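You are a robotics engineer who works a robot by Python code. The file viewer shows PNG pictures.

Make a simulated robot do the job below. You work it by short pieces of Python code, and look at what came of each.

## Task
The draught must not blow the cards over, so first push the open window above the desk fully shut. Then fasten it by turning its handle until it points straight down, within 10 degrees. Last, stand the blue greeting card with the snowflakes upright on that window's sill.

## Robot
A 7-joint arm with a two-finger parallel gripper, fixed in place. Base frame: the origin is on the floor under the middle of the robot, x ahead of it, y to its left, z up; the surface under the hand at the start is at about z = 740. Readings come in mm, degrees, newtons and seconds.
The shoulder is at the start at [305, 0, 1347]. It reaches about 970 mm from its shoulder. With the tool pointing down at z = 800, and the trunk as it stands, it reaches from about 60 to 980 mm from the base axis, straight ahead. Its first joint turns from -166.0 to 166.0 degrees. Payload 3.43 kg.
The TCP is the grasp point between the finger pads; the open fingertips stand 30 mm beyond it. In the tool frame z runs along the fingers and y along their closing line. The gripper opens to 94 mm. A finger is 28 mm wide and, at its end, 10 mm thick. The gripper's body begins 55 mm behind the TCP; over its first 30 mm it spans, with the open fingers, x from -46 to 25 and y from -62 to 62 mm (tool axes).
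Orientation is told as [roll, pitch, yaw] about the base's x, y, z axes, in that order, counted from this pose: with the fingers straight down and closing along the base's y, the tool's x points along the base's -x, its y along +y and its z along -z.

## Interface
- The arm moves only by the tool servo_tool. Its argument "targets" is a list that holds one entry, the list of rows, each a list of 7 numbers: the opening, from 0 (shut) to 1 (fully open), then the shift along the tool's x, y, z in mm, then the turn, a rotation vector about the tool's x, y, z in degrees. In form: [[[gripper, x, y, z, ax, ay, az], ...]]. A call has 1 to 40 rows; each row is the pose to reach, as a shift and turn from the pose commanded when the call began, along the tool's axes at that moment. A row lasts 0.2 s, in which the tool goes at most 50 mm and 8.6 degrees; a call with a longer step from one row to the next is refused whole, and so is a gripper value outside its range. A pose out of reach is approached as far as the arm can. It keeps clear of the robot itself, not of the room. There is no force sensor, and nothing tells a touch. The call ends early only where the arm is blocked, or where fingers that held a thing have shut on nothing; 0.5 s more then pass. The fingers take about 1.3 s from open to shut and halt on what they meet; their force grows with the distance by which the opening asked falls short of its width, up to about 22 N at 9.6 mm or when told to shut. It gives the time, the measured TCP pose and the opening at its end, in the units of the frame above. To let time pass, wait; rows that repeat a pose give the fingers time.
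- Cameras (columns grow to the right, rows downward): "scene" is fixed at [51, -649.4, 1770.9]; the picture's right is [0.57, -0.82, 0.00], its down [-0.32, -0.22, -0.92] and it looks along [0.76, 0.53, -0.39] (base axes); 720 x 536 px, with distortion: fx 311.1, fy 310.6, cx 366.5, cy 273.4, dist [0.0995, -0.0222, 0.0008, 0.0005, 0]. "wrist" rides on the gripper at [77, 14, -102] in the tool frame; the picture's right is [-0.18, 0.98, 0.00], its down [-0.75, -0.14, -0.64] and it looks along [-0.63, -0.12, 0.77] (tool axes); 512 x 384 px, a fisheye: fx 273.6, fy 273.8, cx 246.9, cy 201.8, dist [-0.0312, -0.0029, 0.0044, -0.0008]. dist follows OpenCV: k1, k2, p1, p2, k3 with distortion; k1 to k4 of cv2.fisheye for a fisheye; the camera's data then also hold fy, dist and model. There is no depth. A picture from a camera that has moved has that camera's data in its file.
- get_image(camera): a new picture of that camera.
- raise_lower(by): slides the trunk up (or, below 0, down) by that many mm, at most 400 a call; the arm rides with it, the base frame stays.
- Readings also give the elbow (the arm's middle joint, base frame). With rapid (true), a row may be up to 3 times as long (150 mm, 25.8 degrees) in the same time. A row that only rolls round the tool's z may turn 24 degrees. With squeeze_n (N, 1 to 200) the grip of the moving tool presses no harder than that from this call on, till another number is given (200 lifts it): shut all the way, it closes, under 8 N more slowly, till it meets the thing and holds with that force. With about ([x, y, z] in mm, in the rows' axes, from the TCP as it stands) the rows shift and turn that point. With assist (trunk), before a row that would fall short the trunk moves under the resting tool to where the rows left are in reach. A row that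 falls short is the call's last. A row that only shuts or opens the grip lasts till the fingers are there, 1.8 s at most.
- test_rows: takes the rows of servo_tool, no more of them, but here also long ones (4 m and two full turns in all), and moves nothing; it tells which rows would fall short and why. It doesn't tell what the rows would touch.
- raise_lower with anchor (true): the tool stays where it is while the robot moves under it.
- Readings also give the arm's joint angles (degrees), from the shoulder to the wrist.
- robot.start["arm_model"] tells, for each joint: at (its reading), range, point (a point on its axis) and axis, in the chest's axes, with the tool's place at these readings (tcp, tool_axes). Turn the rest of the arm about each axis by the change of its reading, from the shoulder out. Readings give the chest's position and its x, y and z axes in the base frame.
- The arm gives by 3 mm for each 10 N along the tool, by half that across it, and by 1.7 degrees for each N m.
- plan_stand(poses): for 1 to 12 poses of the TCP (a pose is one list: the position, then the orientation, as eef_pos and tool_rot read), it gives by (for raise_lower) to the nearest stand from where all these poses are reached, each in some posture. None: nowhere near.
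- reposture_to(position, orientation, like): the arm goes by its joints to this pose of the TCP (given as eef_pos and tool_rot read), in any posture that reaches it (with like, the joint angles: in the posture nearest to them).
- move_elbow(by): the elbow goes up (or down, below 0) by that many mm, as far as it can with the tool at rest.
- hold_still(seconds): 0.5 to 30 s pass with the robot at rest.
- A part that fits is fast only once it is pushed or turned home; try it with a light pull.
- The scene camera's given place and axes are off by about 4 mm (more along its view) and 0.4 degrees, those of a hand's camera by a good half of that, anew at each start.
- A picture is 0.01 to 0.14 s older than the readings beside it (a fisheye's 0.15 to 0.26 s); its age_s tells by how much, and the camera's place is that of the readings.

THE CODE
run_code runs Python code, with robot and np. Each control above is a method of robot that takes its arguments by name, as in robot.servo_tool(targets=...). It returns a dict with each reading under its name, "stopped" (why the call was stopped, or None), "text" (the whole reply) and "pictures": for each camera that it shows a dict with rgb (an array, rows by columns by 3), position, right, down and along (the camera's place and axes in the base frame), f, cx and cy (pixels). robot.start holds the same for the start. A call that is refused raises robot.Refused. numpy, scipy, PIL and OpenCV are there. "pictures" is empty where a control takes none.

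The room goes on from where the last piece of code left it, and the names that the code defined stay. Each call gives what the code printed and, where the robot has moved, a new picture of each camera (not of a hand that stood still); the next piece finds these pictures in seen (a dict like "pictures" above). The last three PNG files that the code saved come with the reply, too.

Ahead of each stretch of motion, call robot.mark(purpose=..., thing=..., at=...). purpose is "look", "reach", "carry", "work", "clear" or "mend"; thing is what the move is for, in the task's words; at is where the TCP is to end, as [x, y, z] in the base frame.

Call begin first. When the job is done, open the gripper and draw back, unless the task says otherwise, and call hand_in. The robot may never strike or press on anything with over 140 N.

Request:
begin()

```text
The code runs in /workdir/runs/start0.
time_s: 0.0
eef_pos: [523.3, -21.4, 1494.9]
tool_rot: [0.1, 0.1, 0.0]
grip_width: 93.7
joint angles: [66.6, 110.7, -33.0, 125.9, -34.3, 115.2, -95.8]
elbow: [470.3, -326.7, 1520.2]
trunk travel left (down, up): [-462.0, 28.0]
chest position: [307.6, -0.1, 1346.2]
chest axes: [[1.0, -0.0002, -0.0013], [0.0002, 1.0, 0.0003], [0.0013, -0.0003, 1.0]]
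at 0 s; pictures: scene, wrist
```

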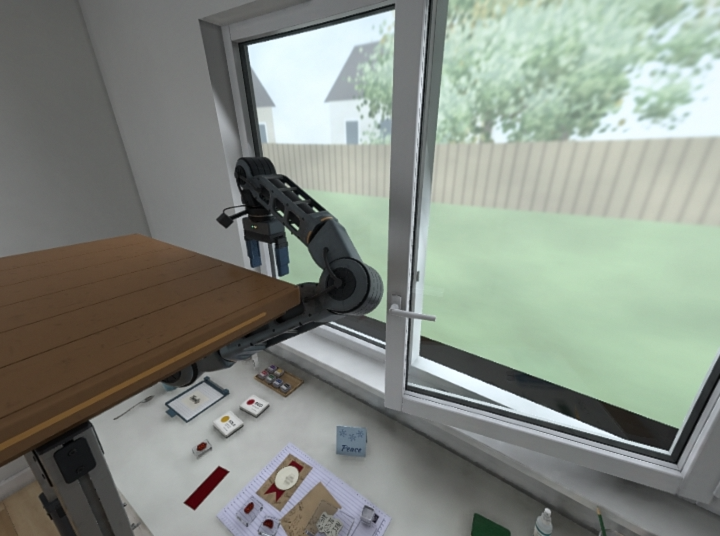

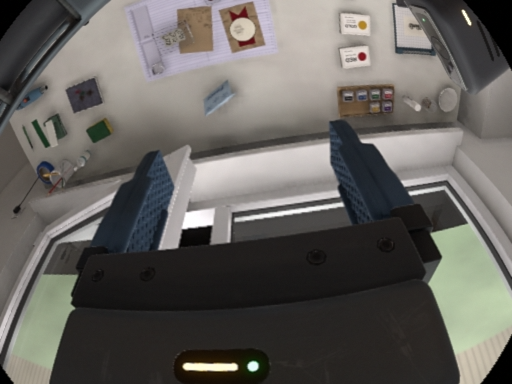

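```python
import cv2, json
from PIL import Image
s=robot.start
for k,v in s.items():
    if k!='pictures': print(k, v)
for c,p in s['pictures'].items():
    print(c,{k:v for k,v in p.items() if k!='rgb'})
def sv(rgb,name,box=None,sc=2):
    im=Image.fromarray(rgb)
    if box: im=im.crop(box)
    im=im.resize((int(im.width*sc),int(im.height*sc)),Image.BICUBIC); im.save(name)
sv(s['pictures']['scene']['rgb'],'a.png',sc=2)
sv(s['pictures']['wrist']['rgb'],'b.png',sc=3)
sv(s['pictures']['scene']['rgb'],'c.png',box=(320,250,520,480),sc=5)
```

```text
stopped None
text time_s: 0.0
eef_pos: [523.3, -21.4, 1494.9]
tool_rot: [0.1, 0.1, 0.0]
grip_width: 93.7
joint angles: [66.6, 110.7, -33.0, 125.9, -34.3, 115.2, -95.8]
elbow: [470.3, -326.7, 1520.2]
trunk travel left (down, up): [-462.0, 28.0]
chest position: [307.6, -0.1, 1346.2]
chest axes: [[1.0, -0.0002, -0.0013], [0.0002, 1.0, 0.0003], [0.0013, -0.0003, 1.0]]
time_s 0.0
eef_pos [523.3, -21.4, 1494.9]
tool_rot [0.1, 0.1, 0.0]
grip_width 93.7
joint angles [66.6, 110.7, -33.0, 125.9, -34.3, 115.2, -95.8]
elbow [470.3, -326.7, 1520.2]
trunk travel left (down, up) [-462.0, 28.0]
chest position [307.6, -0.1, 1346.2]
chest axes [[1.0, -0.0002, -0.0013], [0.0002, 1.0, 0.0003], [0.0013, -0.0003, 1.0]]
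arm_model {'at': [66.63, 110.74, -33.03, 125.95, -34.27, 115.15, -95.77], 'range': [[-164.0, 164.0], [-84.0, 124.0], [-147.0, 147.0], [2.0, 147.0], [-164.0, 164.0], [-115.0, 115.0], [-172.0, 172.0]], 'point': [[-1.9, 0.5, 101.3], [-1.8, 0.5, 1.3], [43.0, -103.2, 44.2], [162.4, -326.2, 174.9], [193.3, -239.2, 252.8], [215.5, -20.7, 356.4], [215.5, -20.5, 286.4]], 'axis': [[0.0013, -0.0003, -1.0], [-0.9179, -0.3967, -0.0011], [0.3705, -0.8583, 0.355], [-0.8468, -0.1552, 0.5087], [0.0913, 0.8998, 0.4266], [-0.9949, 0.1013, -0.0006], [0.0008, 0.0016, -1.0]], 'slides': [False, False, False, False, False, False, False], 'tcp': [215.6, -20.3, 151.4], 'tool_axes': [[-1.0, 0.0008, -0.0008], [0.0008, 1.0, 0.0016], [0.0008, 0.0016, -1.0]]}
scene {'position': array([  51. , -649.4, 1770.9]), 'right': array([ 0.5707, -0.8212,  0.    ]), 'down': array([-0.3196, -0.2221, -0.9212]), 'along': array([ 0.7564,  0.5257, -0.3892]), 'f': 311.1, 'cx': 366.5, 'cy': 273.4, 'fy': 310.6, 'dist': array([ 0.0995, -0.0222,  0.0008,  0.0005,  0.    ]), 'model': 'radial', 'age_s': 0.068}
wrist {'position': array([ 448.6,   -8.8, 1597.9]), 'right': array([1.847e-01, 9.828e-01, 7.000e-04]), 'down': array([ 0.7546, -0.1422,  0.6406]), 'along': array([ 0.6296, -0.1178, -0.7679]), 'f': 273.6, 'cx': 246.9, 'cy': 201.8, 'fy': 273.8, 'dist': array([-0.0312, -0.0029,  0.0044, -0.0008]), 'model': 'fisheye', 'age_s': 0.242}
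at 0 s; pictures: a.png, b.png, c.png
```

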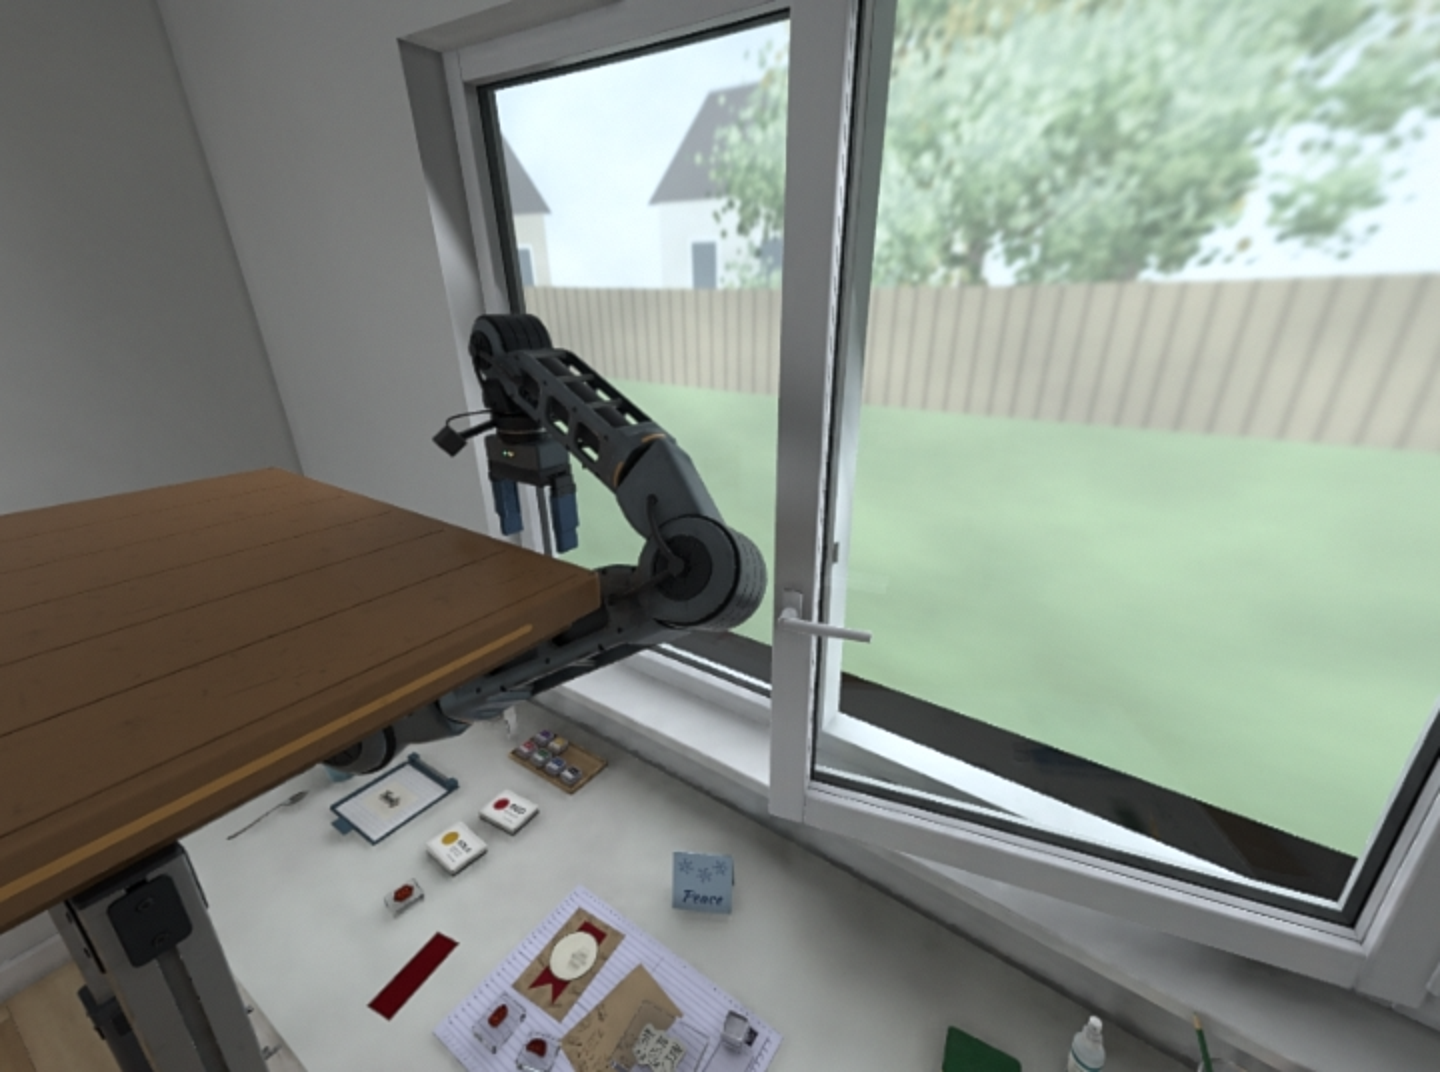

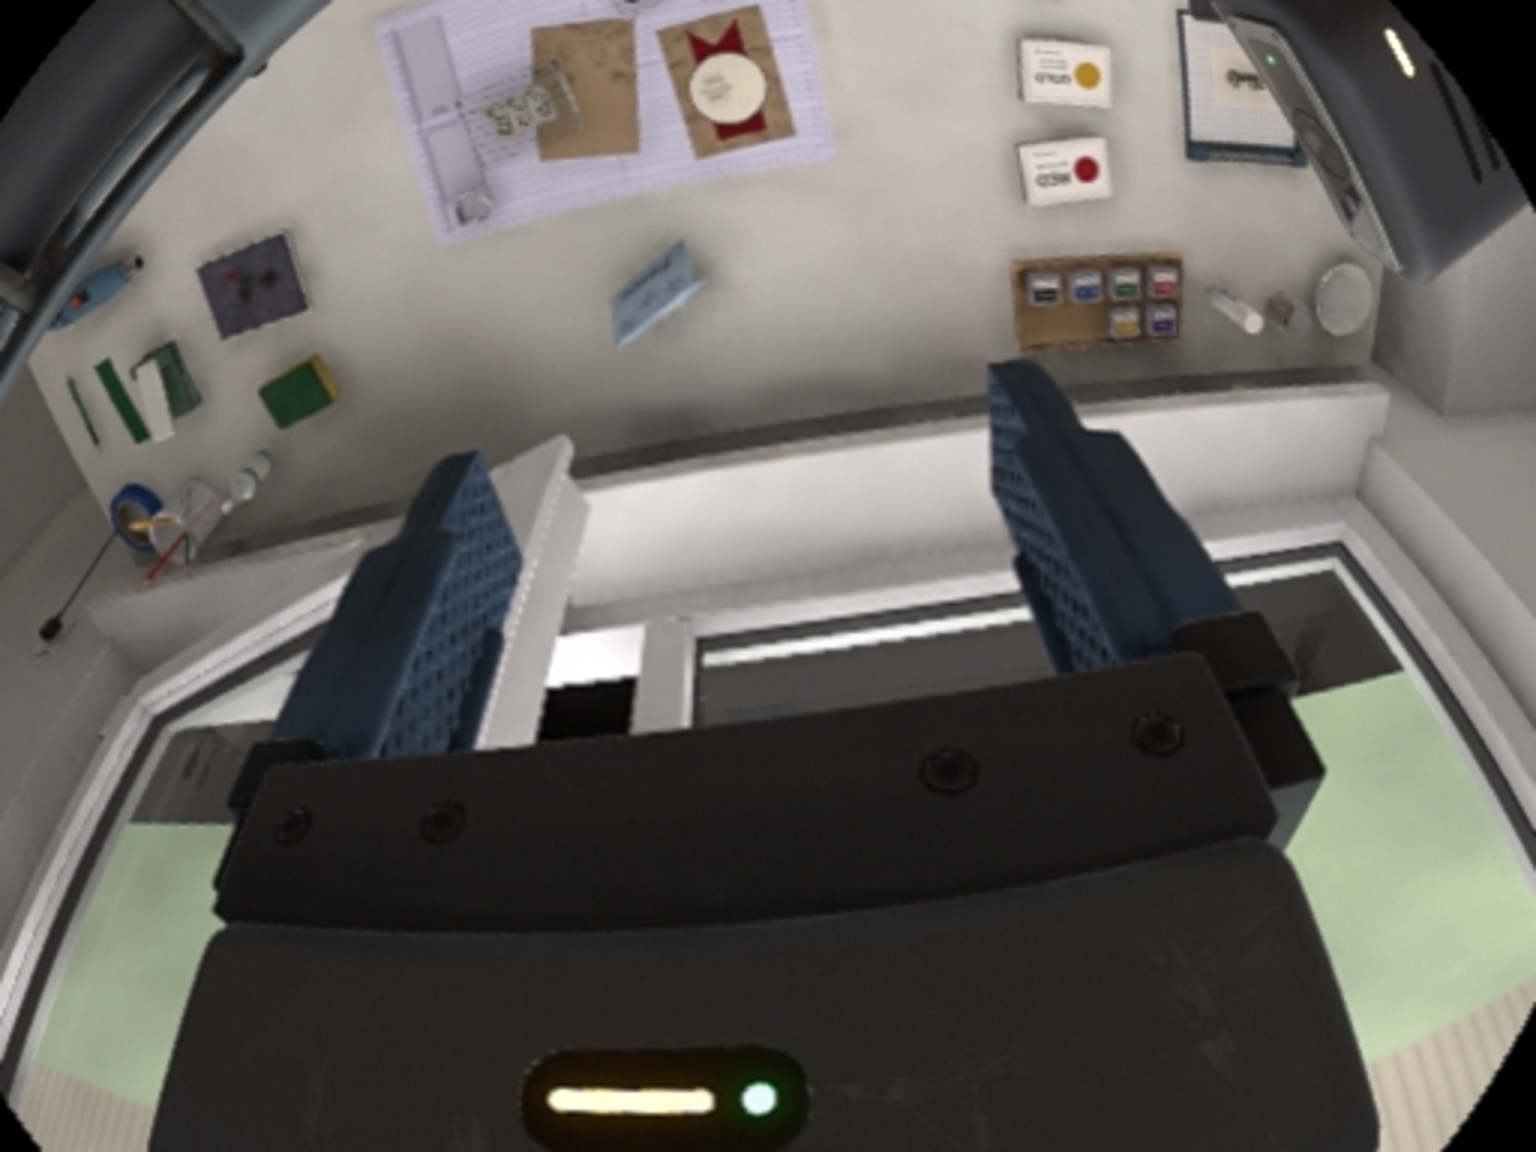

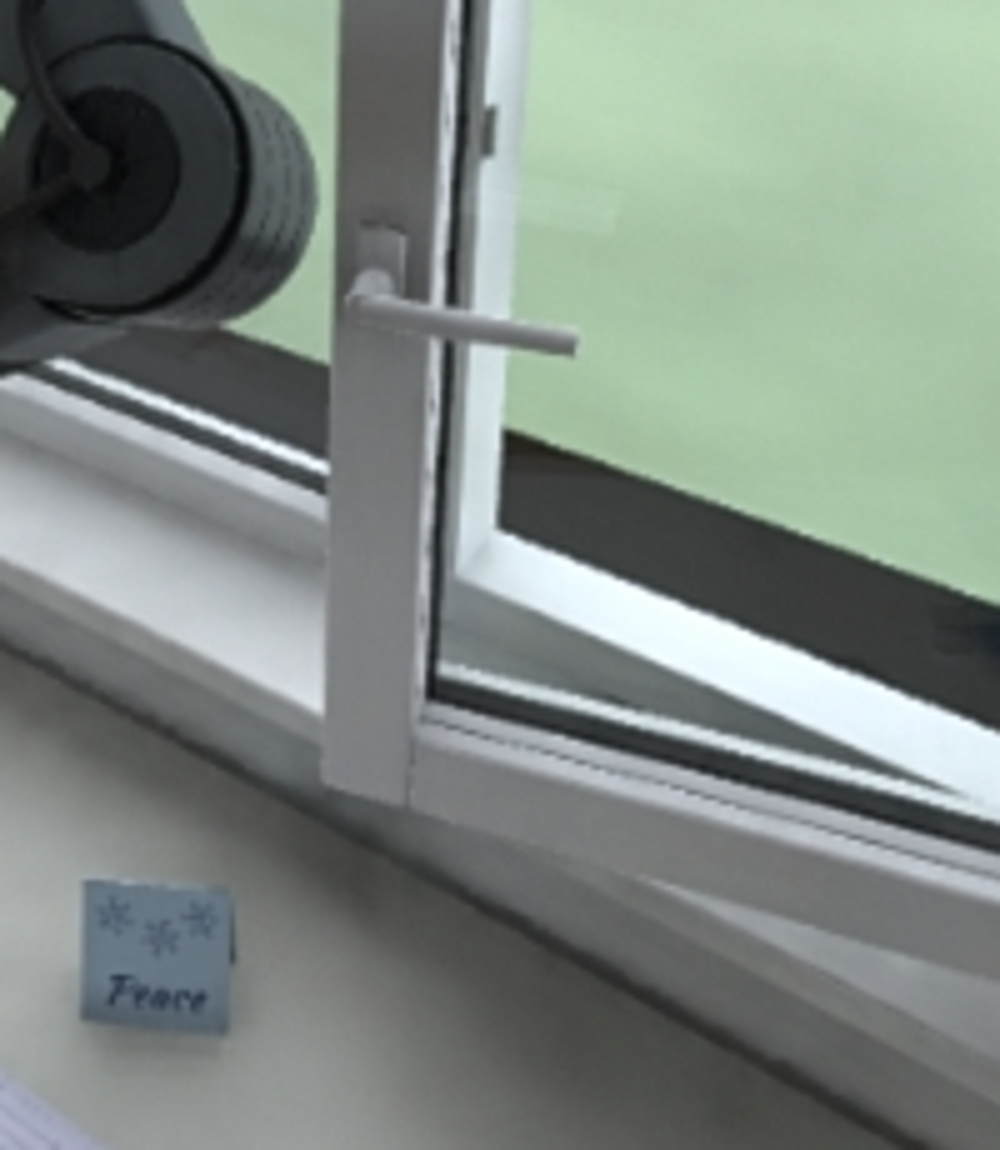

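```python
from scipy.spatial.transform import Rotation as Rot
np.set_printoptions(precision=1,suppress=True)
def K(p): return np.array([[p['f'],0,p['cx']],[0,p.get('fy',p['f']),p['cy']],[0,0,1.]])
def Rc(p): return np.array([p['right'],p['down'],p['along']]).T
def ray(p,uv):
    a=np.array(uv,float).reshape(1,1,2)
    if p['model']=='fisheye': n=cv2.fisheye.undistortPoints(a,K(p),np.array(p['dist'],float).reshape(4,1))[0,0]
    else: n=cv2.undistortPointsIter(a,K(p),np.array(p['dist'],float),None,None,(3,100,1e-9))[0,0]
    d=Rc(p)@np.array([n[0],n[1],1.]); return np.array(p['position'],float),d/np.linalg.norm(d)
def proj(p,X):
    X=np.atleast_2d(np.array(X,float)); c=(X-p['position'])@Rc(p)
    if p['model']=='fisheye':
        r=np.hypot(c[:,0],c[:,1]); th=np.arctan2(r,c[:,2]); k=p['dist']
        td=th*(1+k[0]*th**2+k[1]*th**4+k[2]*th**6+k[3]*th**8)
        return np.c_[p['f']*td*c[:,0]/r+p['cx'],p['fy']*td*c[:,1]/r+p['cy']]
    return cv2.projectPoints(c,np.zeros(3),np.zeros(3),K(p),np.array(p['dist'],float))[0][:,0]
def tri(*obs):
    A=np.zeros((3,3));b=np.zeros(3);rs=[ray(p,uv) for p,uv in obs]
    for o,d in rs:
        M=np.eye(3)-np.outer(d,d);A+=M;b+=M@o
    X=np.linalg.solve(A,b)
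    return X,[round(float(np.linalg.norm(np.cross(X-o,d))),1) for o,d in rs]
def onp(p,uv,ax,val):
    o,d=ray(p,uv); return o+d*(val-o[ax])/d[ax]
S0=s['pictures']['scene'];W0=s['pictures']['wrist']
def crop(p,name,box,sc=6,pts=None,gain=1):
    x0,y0,x1,y1=box
    rgb=np.clip(p['rgb'].astype(float)*gain,0,255).astype(np.uint8)
    im=np.array(Image.fromarray(rgb).crop(box).resize(((x1-x0)*sc,(y1-y0)*sc),Image.BICUBIC))
    st=10 if (x1-x0)<=200 else 50
    for x in range((x0+st-1)//st*st,x1,st):
        X=int((x-x0+.5)*sc);cv2.line(im,(X,0),(X,8),(255,0,0),1);cv2.putText(im,str(x),(X-12,20),0,.4,(255,0,0),1)
        for y in range((y0+st-1)//st*st,y1,st):
            cv2.circle(im,(X,int((y-y0+.5)*sc)),1,(255,0,0),-1)
    for y in range((y0+st-1)//st*st,y1,st):
        Y=int((y-y0+.5)*sc);cv2.line(im,(0,Y),(8,Y),(255,0,0),1);cv2.putText(im,str(y),(10,Y+4),0,.4,(255,0,0),1)
    if pts is not None:
        for u,v in proj(p,pts): cv2.circle(im,(int((u-x0+.5)*sc),int((v-y0+.5)*sc)),3,(0,255,0),-1)
    Image.fromarray(im).save(name)
crop(S0,'a.png',(320,380,430,470),10)
crop(W0,'b.png',(160,60,260,170),9)
crop(W0,'c.png',(150,130,280,260),8)
```

```text
at 0 s; pictures: a.png, b.png, c.png
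```

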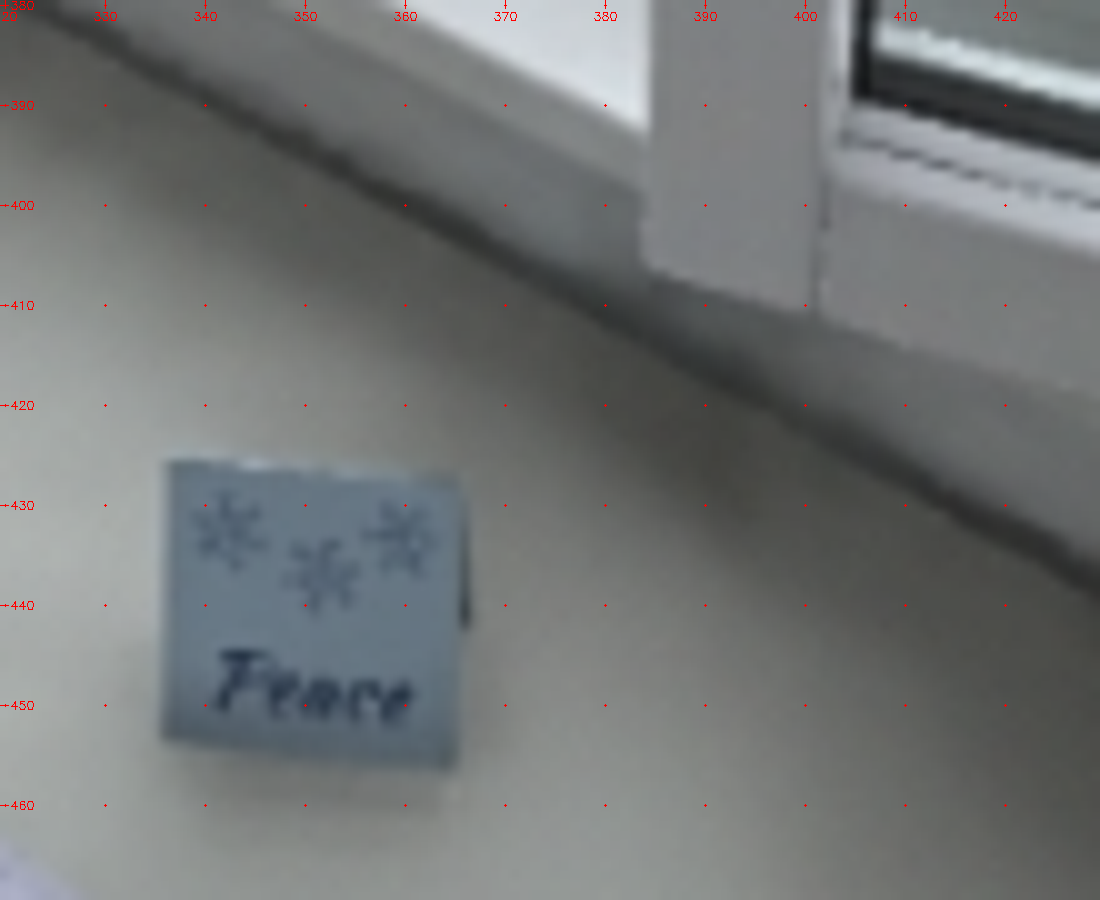

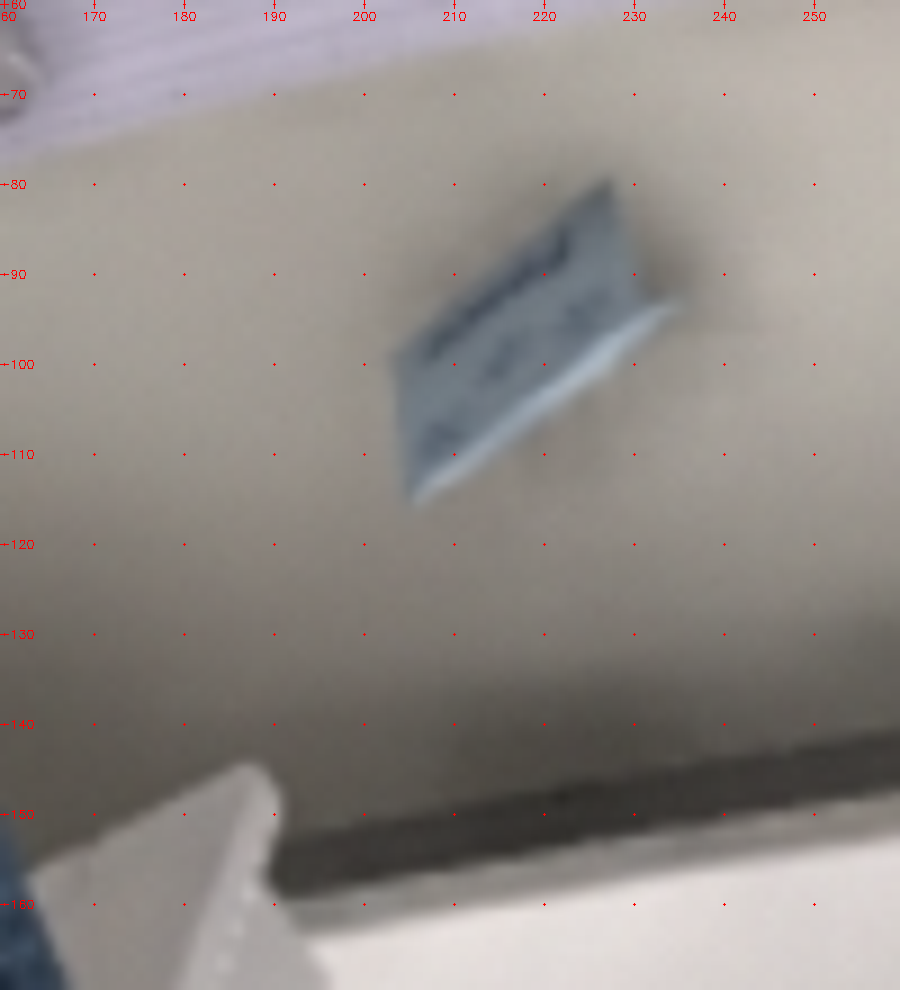

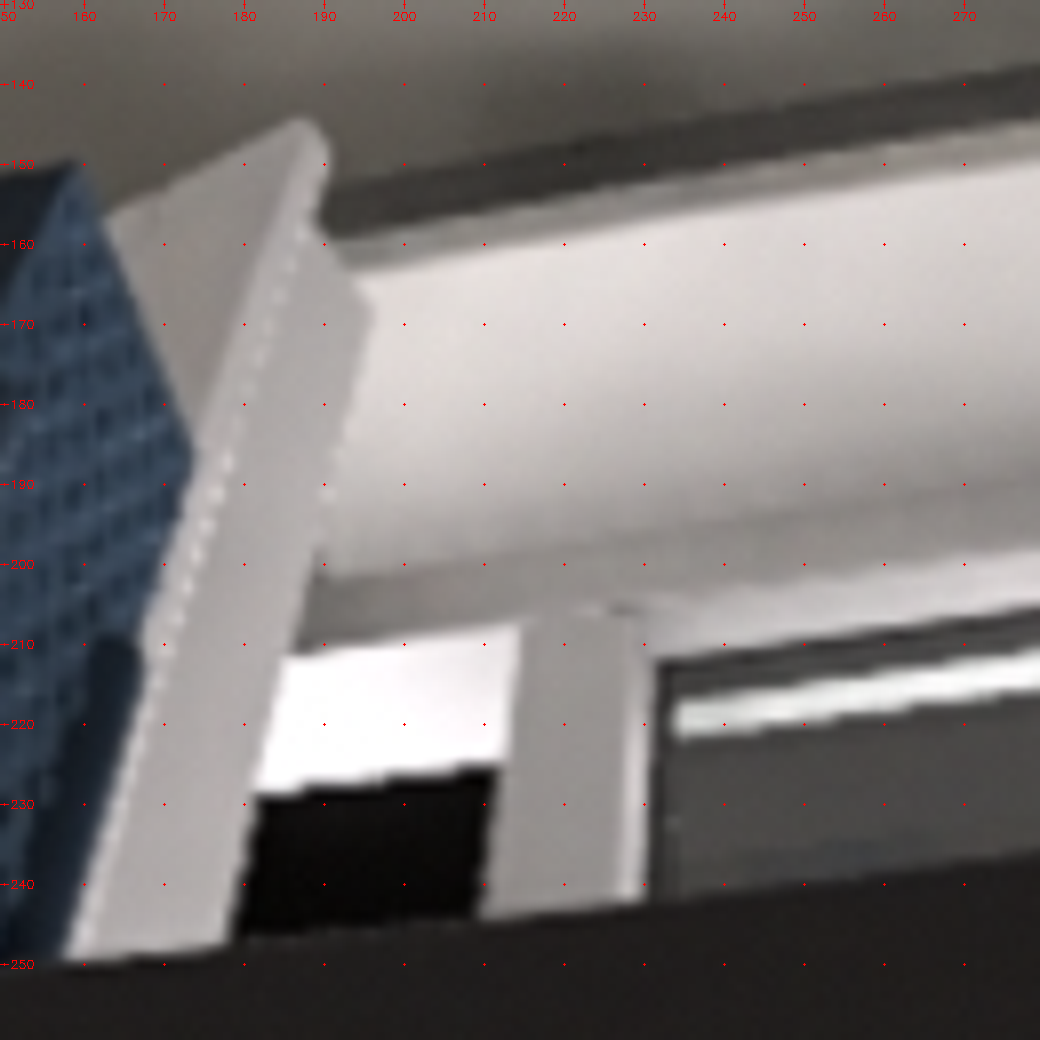

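```python
print('card BL',tri((S0,(335.7,453.3)),(W0,(227.3,79.3))))
print('card BR',tri((S0,(365,456.5)),(W0,(203,98.8))))
print('card TL',tri((S0,(336,425.5)),(W0,(231,93))))
print('card TR',tri((S0,(365.7,427.3)),(W0,(205,115))))
print('card back R',onp(S0,(366.7,442.5),2,740),'back L',onp(W0,(235.3,93.5),2,740))
print('sash corner',tri((S0,(384,406.3)),(W0,(187.3,144.3))))
print('mullion corner',tri((S0,(411.5,365.5)),(W0,(214.3,207.5))))
print('red',tri((S0,(250.3,401.7)),(W0,(361.8,56.3))))
print('gold',tri((S0,(225,418.7)),(W0,(362,25))))
print('paper corner',tri((S0,(290,442)),(W0,(277.3,52))),tri((S0,(392,517.5)),(W0,(148,81))))
crop(S0,'a.png',(560,380,720,536),7)
crop(S0,'b.png',(370,260,450,340),13)
crop(W0,'c.png',(0,150,140,300),7)
```

```text
card BL (array([ 644.2, -106.8,  744.5]), [2.2, 2.2])
card BR (array([ 692.8, -198.5,  744.6]), [1.8, 1.8])
card TL (array([664.3, -94. , 845.2]), [1.2, 1.2])
card TR (array([ 716.2, -183.8,  845.5]), [0.3, 0.3])
card back R [ 741.1 -170.4  740. ] back L [700.2 -93.4 740. ]
sash corner (array([ 756.4, -233.1,  935.5]), [1.7, 1.7])
mullion corner (array([ 991.3, -216.5,  939.3]), [1.0, 1.0])
red (array([615.3, 331. , 756.4]), [3.0, 3.0])
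gold (array([509.4, 340.6, 755.3]), [2.8, 2.8])
paper corner (array([583.3,  60.7, 744.2]), [1.2, 1.2]) (array([ 587.3, -365.5,  738.4]), [1.7, 1.7])
at 0 s; pictures: a.png, b.png, c.png
```

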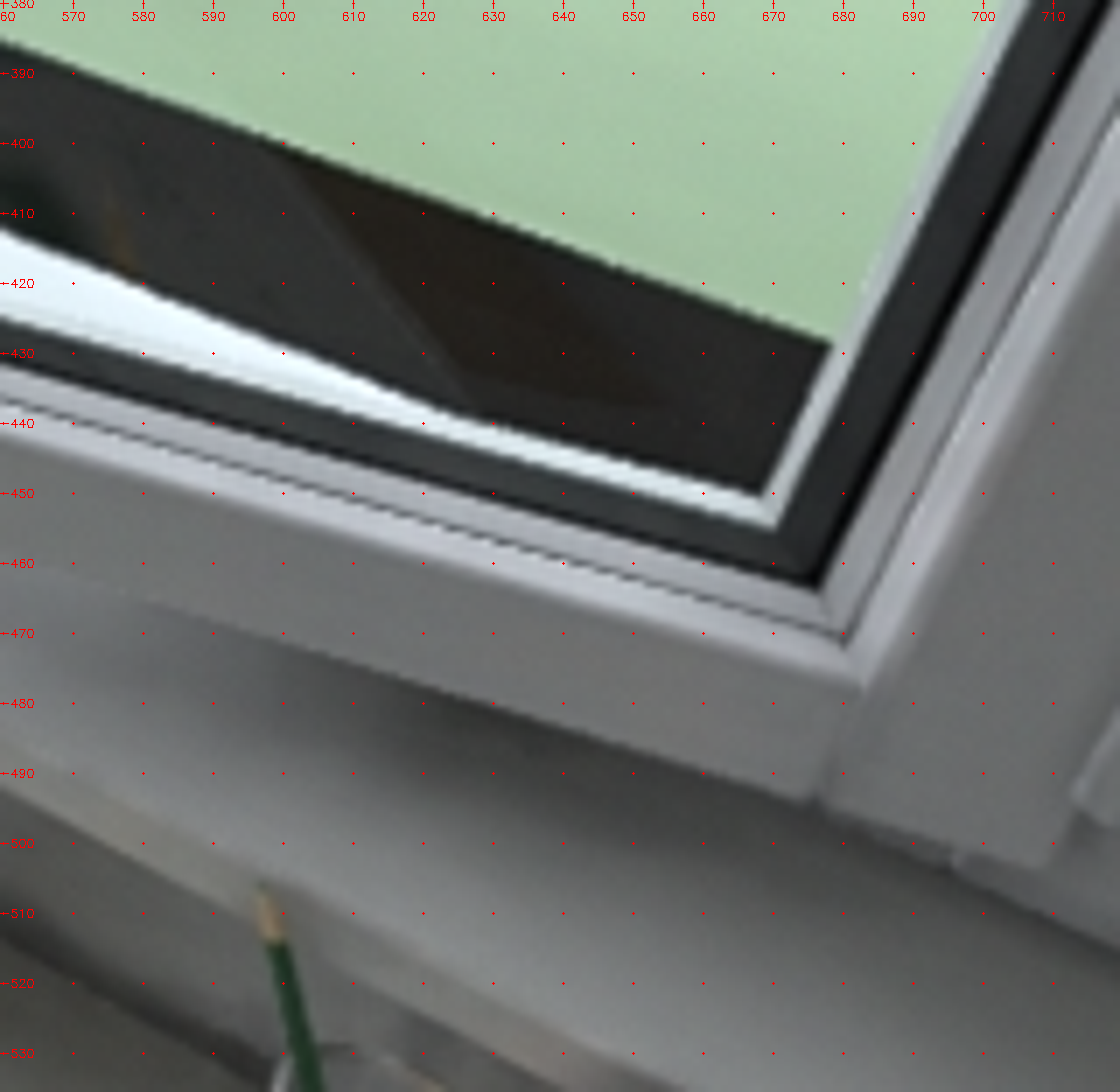

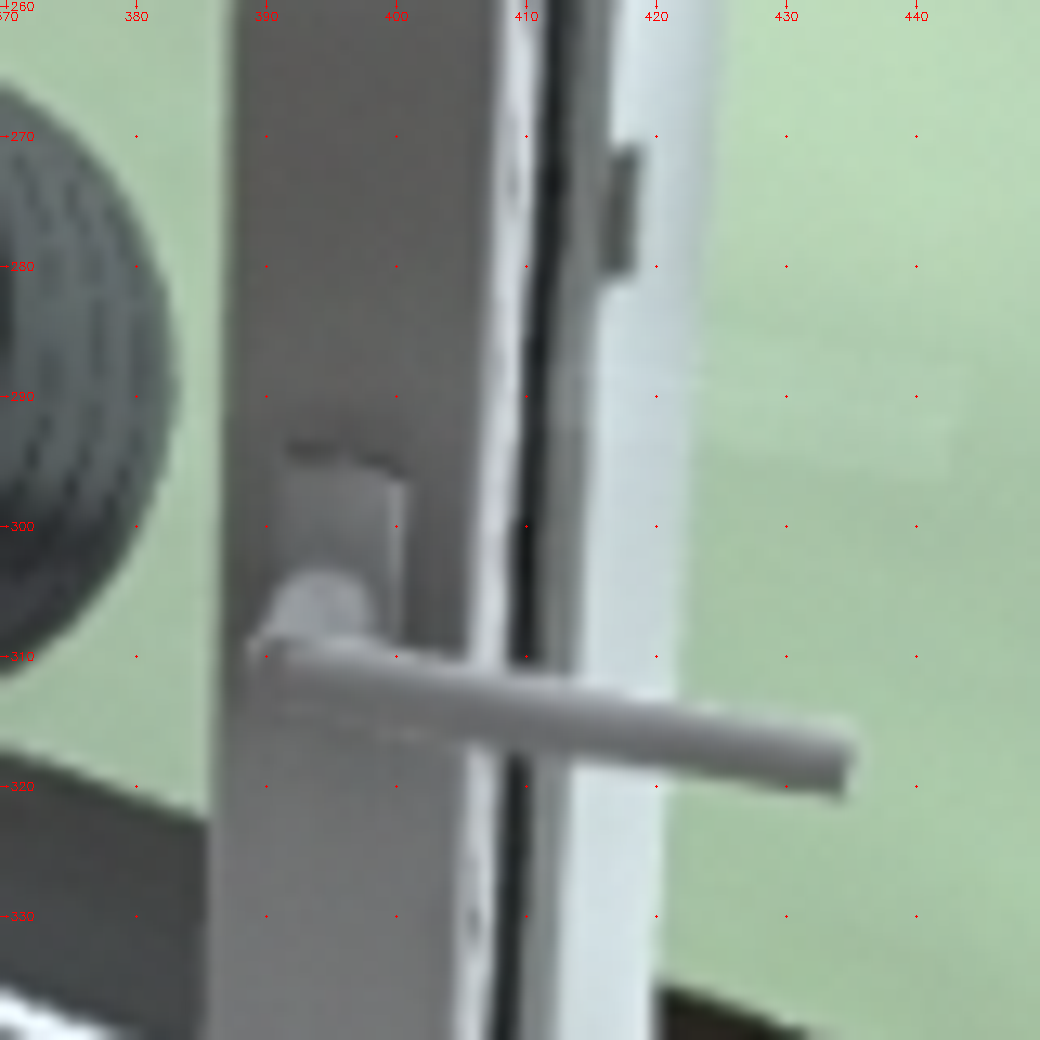

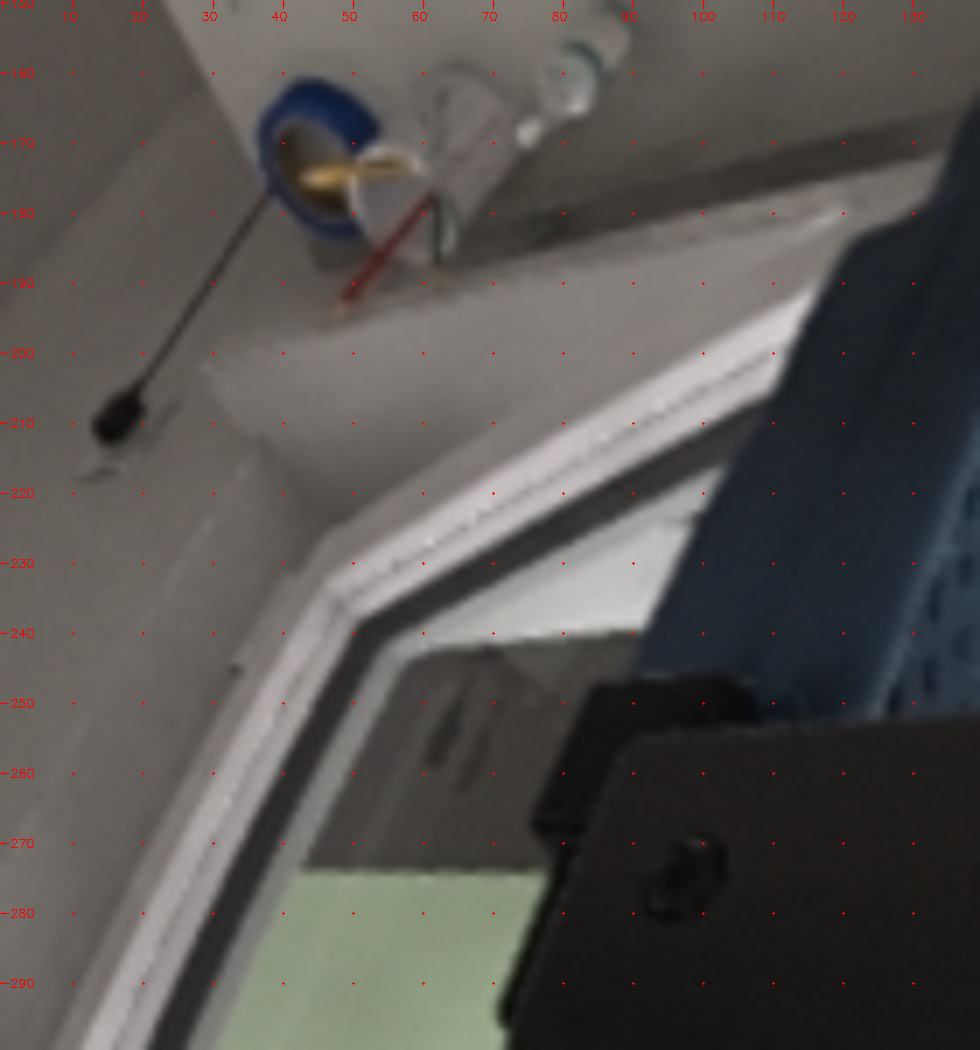

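```python
print('glass corner hinge side',tri((S0,(676.5,463.7)),(W0,(50.5,238.5))))
print('inner corner',tri((S0,(682.3,478)),(W0,(45.5,233))))
zb=935.5
P=[onp(S0,uv,2,zb) for uv in [(384,406.3),(401,411),(430,419),(560,461),(620,478),(676,494.5),(708.5,503.5)]]
for p in P: print(p)
P=np.array(P); d=P[0]-P[-1]; d/=np.linalg.norm(d); print('angle',np.degrees(np.arctan2(-d[0],d[1])), np.linalg.norm(P[0]-P[-1]))
n=np.array([-d[1],d[0],0]); print(n)
def onpl(p,uv,p0,n):
    o,dd=ray(p,uv); return o+dd*((p0-o)@n)/(dd@n)
for nm,uv,off in [('plate top',(396,295),8),('neck top',(394.5,303.5),10),('plate bot',(395,316),8),('lever root',(390,311),50),('lever end',(434.7,318.3),50),('left edge',(386.3,300),0),('right edge',(406,300),0),('left edge top',(394.7,10),0)]:
    X=onpl(S0,uv,P[0]+n*off,n); print(nm,X,(X-P[-1])@d)
# lines: the sill's front top edge
def line3(pa,ua,ub,pb,va,vb):
    o1,a=ray(pa,ua);_,b=ray(pa,ub);n1=np.cross(a,b)
    return [onpl(pb,v,o1,n1) for v in (va,vb)]
print('sill front top',line3(S0,(358,380),(383.5,392.7),W0,(194,163.5),(279,149.5)))
print('sill front top',line3(W0,(194,163.5),(279,149.5),S0,(358,380),(650,533)))
crop(S0,'a.png',(260,300,420,420),7,gain=1.2)
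crop(W0,'b.png',(350,100,512,230),7)
```

```text
glass corner hinge side (array([ 988. , -949.1,  995.8]), [1.2, 1.2])
inner corner (array([ 954.6, -956.5,  992.3]), [1.1, 1.1])
[ 754.3 -232.9  935.5]
[ 770.4 -289.5  935.5]
[ 797.  -380.9  935.5]
[ 881.7 -725.6  935.5]
[ 921.8 -852.5  935.5]
[ 953.2 -959.2  935.5]
[  971.5 -1017.1   935.5]
angle 15.47725064140871 813.769946424943
[-1.  -0.3  0. ]
plate top [ 754.5 -263.4 1366.5] 784.3435593519829
neck top [ 751.8 -261.1 1339.4] 787.3080234659287
plate bot [ 754.3 -262.9 1297.2] 784.8815737589462
lever root [ 712.6 -269.4 1335.7] 789.7122954462604
lever end [ 745.2 -387.3 1337.3] 667.3403391852925
left edge [ 754.1 -231.9 1341. ] 814.813987931133
right edge [ 769.7 -288.2 1351.3] 756.340249047446
left edge top [ 753.6 -230.1 2003.7] 816.6493384565343
sill front top [array([ 850.2, -250.1,  886.5]), array([856.4,  13.3, 876.9])]
sill front top [array([855. , -48.7, 879.2]), array([ 845. , -913.2,  892.5])]
at 0 s; pictures: a.png, b.png
```

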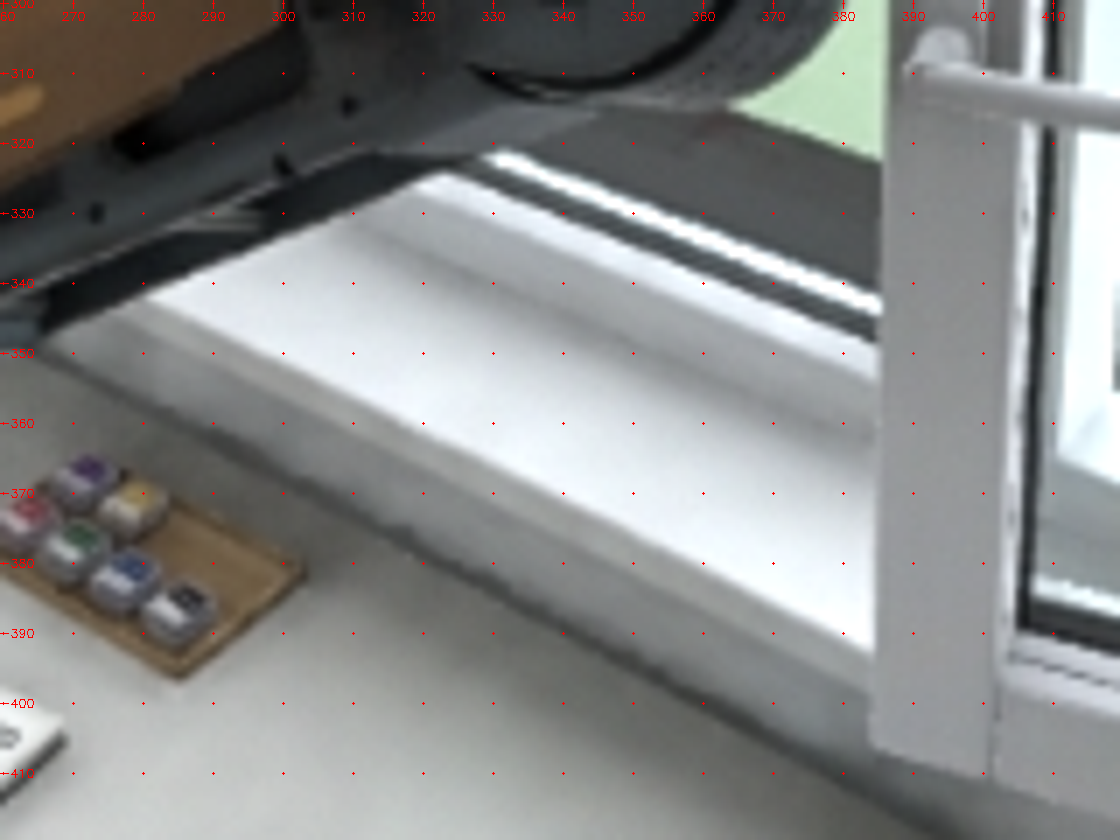

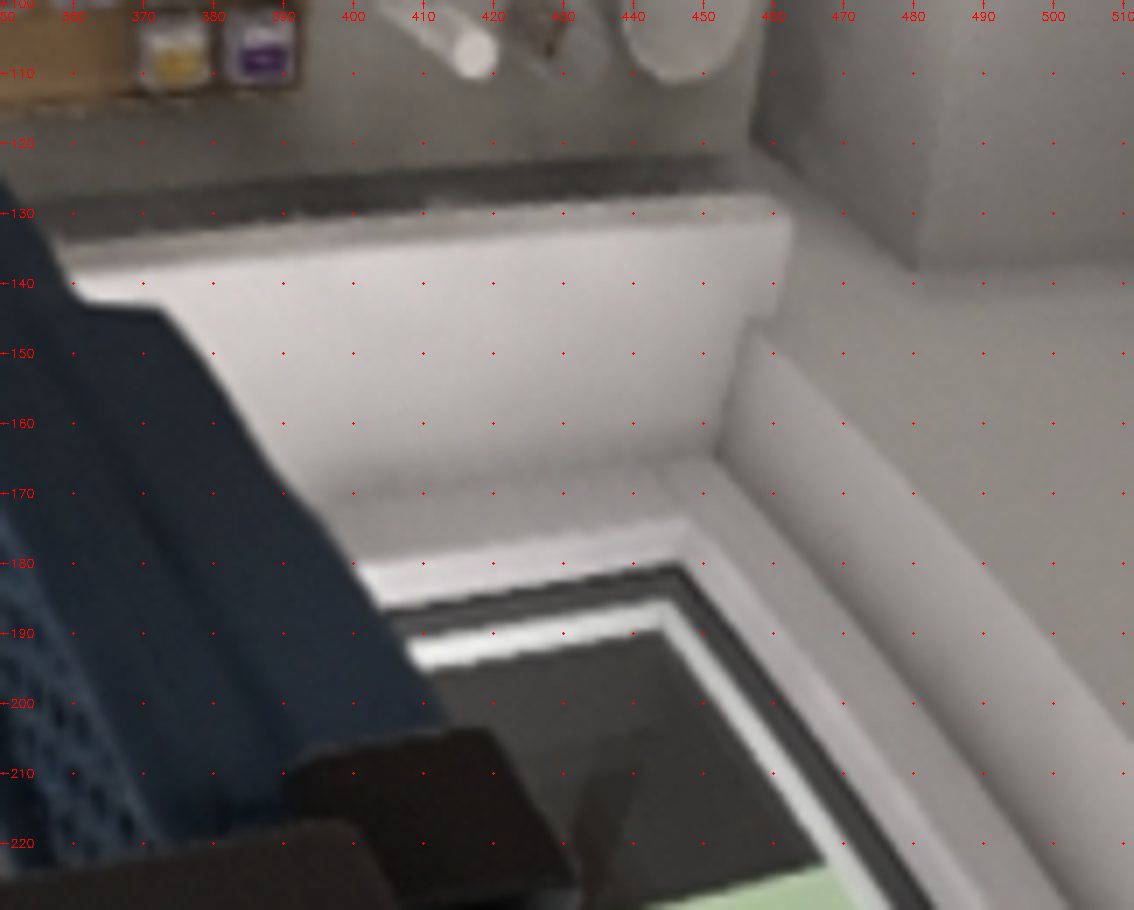

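```python
for z in (875,880,885,890):
    print(z,[onp(S0,uv,2,z)[:2] for uv in [(281,342),(383.5,392.7),(650,533)]],[onp(W0,uv,2,z)[:2] for uv in [(194,163.5),(279,149.5),(400,135.5),(462,131)]])
print('back',[onp(W0,uv,2,882)[:2] for uv in [(192,201.5),(279,190),(400,170.5),(452,165)]])
print('frame top edge',[onp(W0,uv,2,939)[:2] for uv in [(186,211.5),(279,198),(403,180.3),(447,174)]],[onp(S0,uv,2,939)[:2] for uv in [(318,326),(384,353.5),(411.5,365.5),(515,410)]])
AM=s['arm_model']; q_at=np.array(AM['at']); qlo,qhi=np.array(AM['range']).T
PT=np.array(AM['point']);AX=np.array(AM['axis']);AX/=np.linalg.norm(AX,axis=1)[:,None]
chest=np.array(s['chest position']); CA=np.array(s['chest axes']).T
def fk(q,ch=None):
    ch=chest if ch is None else ch
    R=CA.copy();t=ch.copy();ps=[];axs=[]
    for i in range(7):
        ps.append(R@PT[i]+t);axs.append(R@AX[i])
        Ri=Rot.from_rotvec(AX[i]*np.radians(q[i]-q_at[i])).as_matrix()
        t=t+R@(PT[i]-Ri@PT[i]);R=R@Ri
    return R@np.array(AM['tcp'])+t,R@np.array(AM['tool_axes']).T,np.array(ps),np.array(axs)
R0=np.diag([-1.,1,-1])
def RR(rpy): return Rot.from_euler('xyz',rpy,degrees=True).as_matrix()@R0
def rpy(R): return Rot.from_matrix(R@R0.T).as_euler('xyz',degrees=True)
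def rv(ax,deg): ax=np.array(ax,float); return Rot.from_rotvec(ax/np.linalg.norm(ax)*np.radians(deg)).as_matrix()
def ik(p,R,q,ch=None,it=100):
    q=np.array(q,float)
    for k in range(it):
        t,Rq,ps,axs=fk(q,ch)
        e=np.r_[(p-t)/300,Rot.from_matrix(R@Rq.T).as_rotvec()]
        if np.linalg.norm(e)<1e-4:break
        J=np.vstack([np.cross(axs,t-ps).T/300,axs.T])
        for _ in range(2):
            dq=J.T@np.linalg.solve(J@J.T+1e-4*np.eye(6),e)
            bad=((q>=qhi)&(dq>0))|((q<=qlo)&(dq<0))
            if not bad.any():break
            J[:,bad]=0
        dq=np.degrees(dq);dq*=min(1,10/np.abs(dq).max());q=np.clip(q+dq,qlo,qhi)
    return q,np.linalg.norm(e)
print(fk(q_at))
HG=np.array([968.,-1020,0])
Rb=rv([1,0,0],-90)@RR([0,-90,0]); print(Rb)
def sash(p,R,a): M=rv([0,0,1],a); return HG+M@(p-HG),M@R
pg=np.array([910.,-290,1333])
ppre,Rpre=sash(pg-[100,0,0],Rb,15.5);print(ppre,rpy(Rpre))
def interp(p0,Ra,p1,Rb_,n):
    w=Rot.from_matrix(Rb_@Ra.T).as_rotvec()
    return [(p0+(p1-p0)*t,Rot.from_rotvec(w*t).as_matrix()@Ra) for t in np.linspace(0,1,n+1)[1:]]
p0=np.array(s['eef_pos']);Rs=RR(s['tool_rot'])
ax0=np.array([910,-233,1333.])
path=interp(p0,Rs,ppre,Rpre,16)+[sash(pg,Rb,a) for a in (15.5,10,5,0)]+[(ax0+rv([1,0,0],a)@(pg-ax0),rv([1,0,0],a)@Rb) for a in (30,60,90)]
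def sim(path,q,ch=None):
    for p,R in path:
        q,e=ik(p,R,q,ch);f=fk(q,ch);print(p,q,round(e,3),'elb',f[2][3],'wr',f[2][5])
    return q
sim(path,q_at)
```

```text
875 [array([858. , 413.7]), array([ 859.9, -166.7]), array([ 860.8, -918.4])] [array([ 856.8, -254. ]), array([857.5,  13.3]), array([858.3, 420. ]), array([857.1, 710.1])]
880 [array([853.5, 407.8]), array([ 855.4, -169.4]), array([ 856.3, -916.9])] [array([ 853.9, -252.3]), array([854.7,  13.2]), array([855.4, 417.1]), array([854.3, 705.1])]
885 [array([849. , 401.8]), array([ 850.9, -172.1]), array([ 851.8, -915.4])] [array([ 851.1, -250.6]), array([851.9,  13. ]), array([852.6, 414.1]), array([851.5, 700.2])]
890 [array([844.5, 395.9]), array([ 846.4, -174.8]), array([ 847.3, -913.9])] [array([ 848.3, -248.9]), array([849. ,  12.9]), array([849.8, 411.1]), array([848.6, 695.2])]
back [array([ 999.1, -304.7]), array([1005.3,   -4.9]), array([994.7, 435.2]), array([1000.7,  689.7])]
frame top edge [array([ 992.5, -314.7]), array([992.2,  -8.7]), array([993.6, 419.2]), array([994.3, 619.9])] [array([989.4, 291.5]), array([991.3, -86.4]), array([ 990.1, -216.5]), array([ 993.7, -592.2])]
(array([ 523.4,  -20.5, 1497.3]), array([[-1.,  0., -0.],
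       [ 0.,  1.,  0.],
       [ 0.,  0., -1.]]), array([[ 305.8,    0.4, 1447.5],
       [ 305.8,    0.4, 1347.5],
       [ 350.6, -103.3, 1390.3],
       [ 470.2, -326.4, 1520.8],
       [ 501.2, -239.4, 1598.7],
       [ 523.6,  -21. , 1702.3],
       [ 523.5,  -20.7, 1632.3]]), array([[-0. , -0. , -1. ],
       [-0.9, -0.4, -0. ],
       [ 0.4, -0.9,  0.4],
       [-0.8, -0.2,  0.5],
       [ 0.1,  0.9,  0.4],
       [-1. ,  0.1,  0. ],
       [-0. ,  0. , -1. ]]))
[[-0.  0.  1.]
 [-1.  0. -0.]
 [-0. -1. -0.]]
[ 620.7 -358.8 1333. ] [-90.   -0.  105.5]
[ 529.4  -42.5 1484.8] [  72.1  110.9  -33.1  129.1  -39.7  115.  -106.9] 0.0 elb [ 438.4 -339.9 1522. ] wr [ 511.2  -30.  1688.6]
[ 535.5  -63.6 1474.7] [  76.1  109.9  -32.4  132.2  -45.6  115.  -116.5] 0.0 elb [ 414.3 -351.3 1515.9] wr [ 497.9  -40.1 1674.8]
[ 541.6  -84.7 1464.5] [  79.3  107.7  -31.4  135.5  -51.9  115.  -125.4] 0.0 elb [ 394.9 -362.9 1502. ] wr [ 484.1  -52.1 1658.6]
[ 547.6 -105.7 1454.4] [  82.   104.4  -30.4  138.9  -58.7  115.  -134.1] 0.0 elb [ 378.5 -374.9 1480.5] wr [ 470.3  -66.4 1640.2]
[ 553.7 -126.8 1444.3] [  84.2  100.   -29.5  142.3  -65.9  115.  -143.3] 0.0 elb [ 364.4 -386.5 1450.8] wr [ 456.8  -83.1 1619.6]
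[ 559.8 -147.9 1434.2] [  85.9   94.3  -28.5  145.5  -73.4  115.  -153.2] 0.0 elb [ 352.7 -396.4 1412.1] wr [ 444.  -102.3 1597.1]
[ 565.9 -169.  1424.1] [  87.    87.7  -27.6  147.   -81.1  115.  -165.2] 0.022 elb [ 344.9 -402.1 1365.6] wr [ 435.8 -127.1 1578.3]
[ 572.  -190.1 1413.9] [  78.6   79.3  -21.3  147.   -86.8  115.  -172. ] 0.094 elb [ 399.1 -391.5 1308.5] wr [ 434.1 -145.6 1568.1]
[ 578.1 -211.2 1403.8] [  77.3   79.9  -20.8  147.   -88.5  115.  -172. ] 0.239 elb [ 408.1 -389.7 1313. ] wr [ 434.5 -140.9 1570.9]
[ 584.2 -232.3 1393.7] [ 138.6  124.   -73.2  147.  -122.5   15.8 -172. ] 0.141 elb [  84.7 -244.2 1582.2] wr [ 429.2 -230.6 1481.1]
[ 590.2 -253.3 1383.6] [ 143.9  124.   -76.4  147.  -134.5    5.3 -169.9] 0.054 elb [  62.5 -224.  1580.4] wr [ 403.2 -248.9 1469.2]
[ 596.3 -274.4 1373.5] [ 140.2  116.   -81.8  146.3 -146.8    6.6 -172. ] 0.0 elb [  54.4 -259.6 1529.2] wr [ 401.8 -267.3 1437.9]
[ 602.4 -295.5 1363.4] [ 137.7  109.2  -86.8  142.  -159.6    1.4 -172. ] 0.0 elb [  51.3 -284.2 1482. ] wr [ 403.  -302.  1410.4]
[ 608.5 -316.6 1353.2] [ 135.6  106.8  -88.5  136.6 -164.    -5.7 -172. ] 0.079 elb [  57.7 -297.1 1464.8] wr [ 409.9 -335.  1404.5]
[ 614.6 -337.7 1343.1] [ 133.3  106.6  -89.2  130.7 -164.   -13.5 -172. ] 0.204 elb [  69.3 -307.  1463.1] wr [ 419.2 -368.  1409. ]
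[ 620.7 -358.8 1333. ] [ 130.7  105.7  -90.2  124.  -164.   -21.8 -172. ] 0.327 elb [  82.6 -319.3 1456.2] wr [ 428.7 -404.2 1410. ]
[ 717. -332. 1333.] [ 116.3  106.5  -91.3  121.5 -164.   -10.3 -172. ] 0.307 elb [ 169.7 -363.5 1460.8] wr [ 525.1 -377.4 1410.1]
[ 784.1 -311.2 1333. ] [ 106.2  107.   -92.   120.9 -164.     4.4 -172. ] 0.281 elb [ 235.9 -380.9 1463.8] wr [ 588.3 -337.  1409. ]
[ 846.6 -297.8 1333. ] [  96.1  107.2  -93.6  117.2 -164.    15.2 -172. ] 0.258 elb [ 303.6 -387.2 1464.1] wr [ 648.9 -306.9 1405.8]
[ 910. -290. 1333.] [  85.9  107.1  -96.   110.6 -164.    23.3 -172. ] 0.236 elb [ 372.4 -382.1 1462. ] wr [ 712.2 -282.6 1401.2]
[ 910.  -282.4 1304.5] [  87.3   81.2  -86.4  111.4 -164.    24.2 -172. ] 0.072 elb [ 363.7 -395.8 1288.2] wr [ 705.1 -289.9 1324.1]
[ 910.  -261.5 1283.6] [  85.    64.5  -79.5  113.8 -162.8   29.5 -161.4] 0.0 elb [ 375.7 -361.5 1180.3] wr [ 705.  -261.6 1283.6]
[ 910. -233. 1276.] [  80.7   52.9  -71.3  116.5 -157.7   36.2 -147.5] 0.0 elb [ 395.5 -318.3 1114.7] wr [ 705.  -233.1 1276. ]
at 0 s; pictures: none, as the robot has not moved
```

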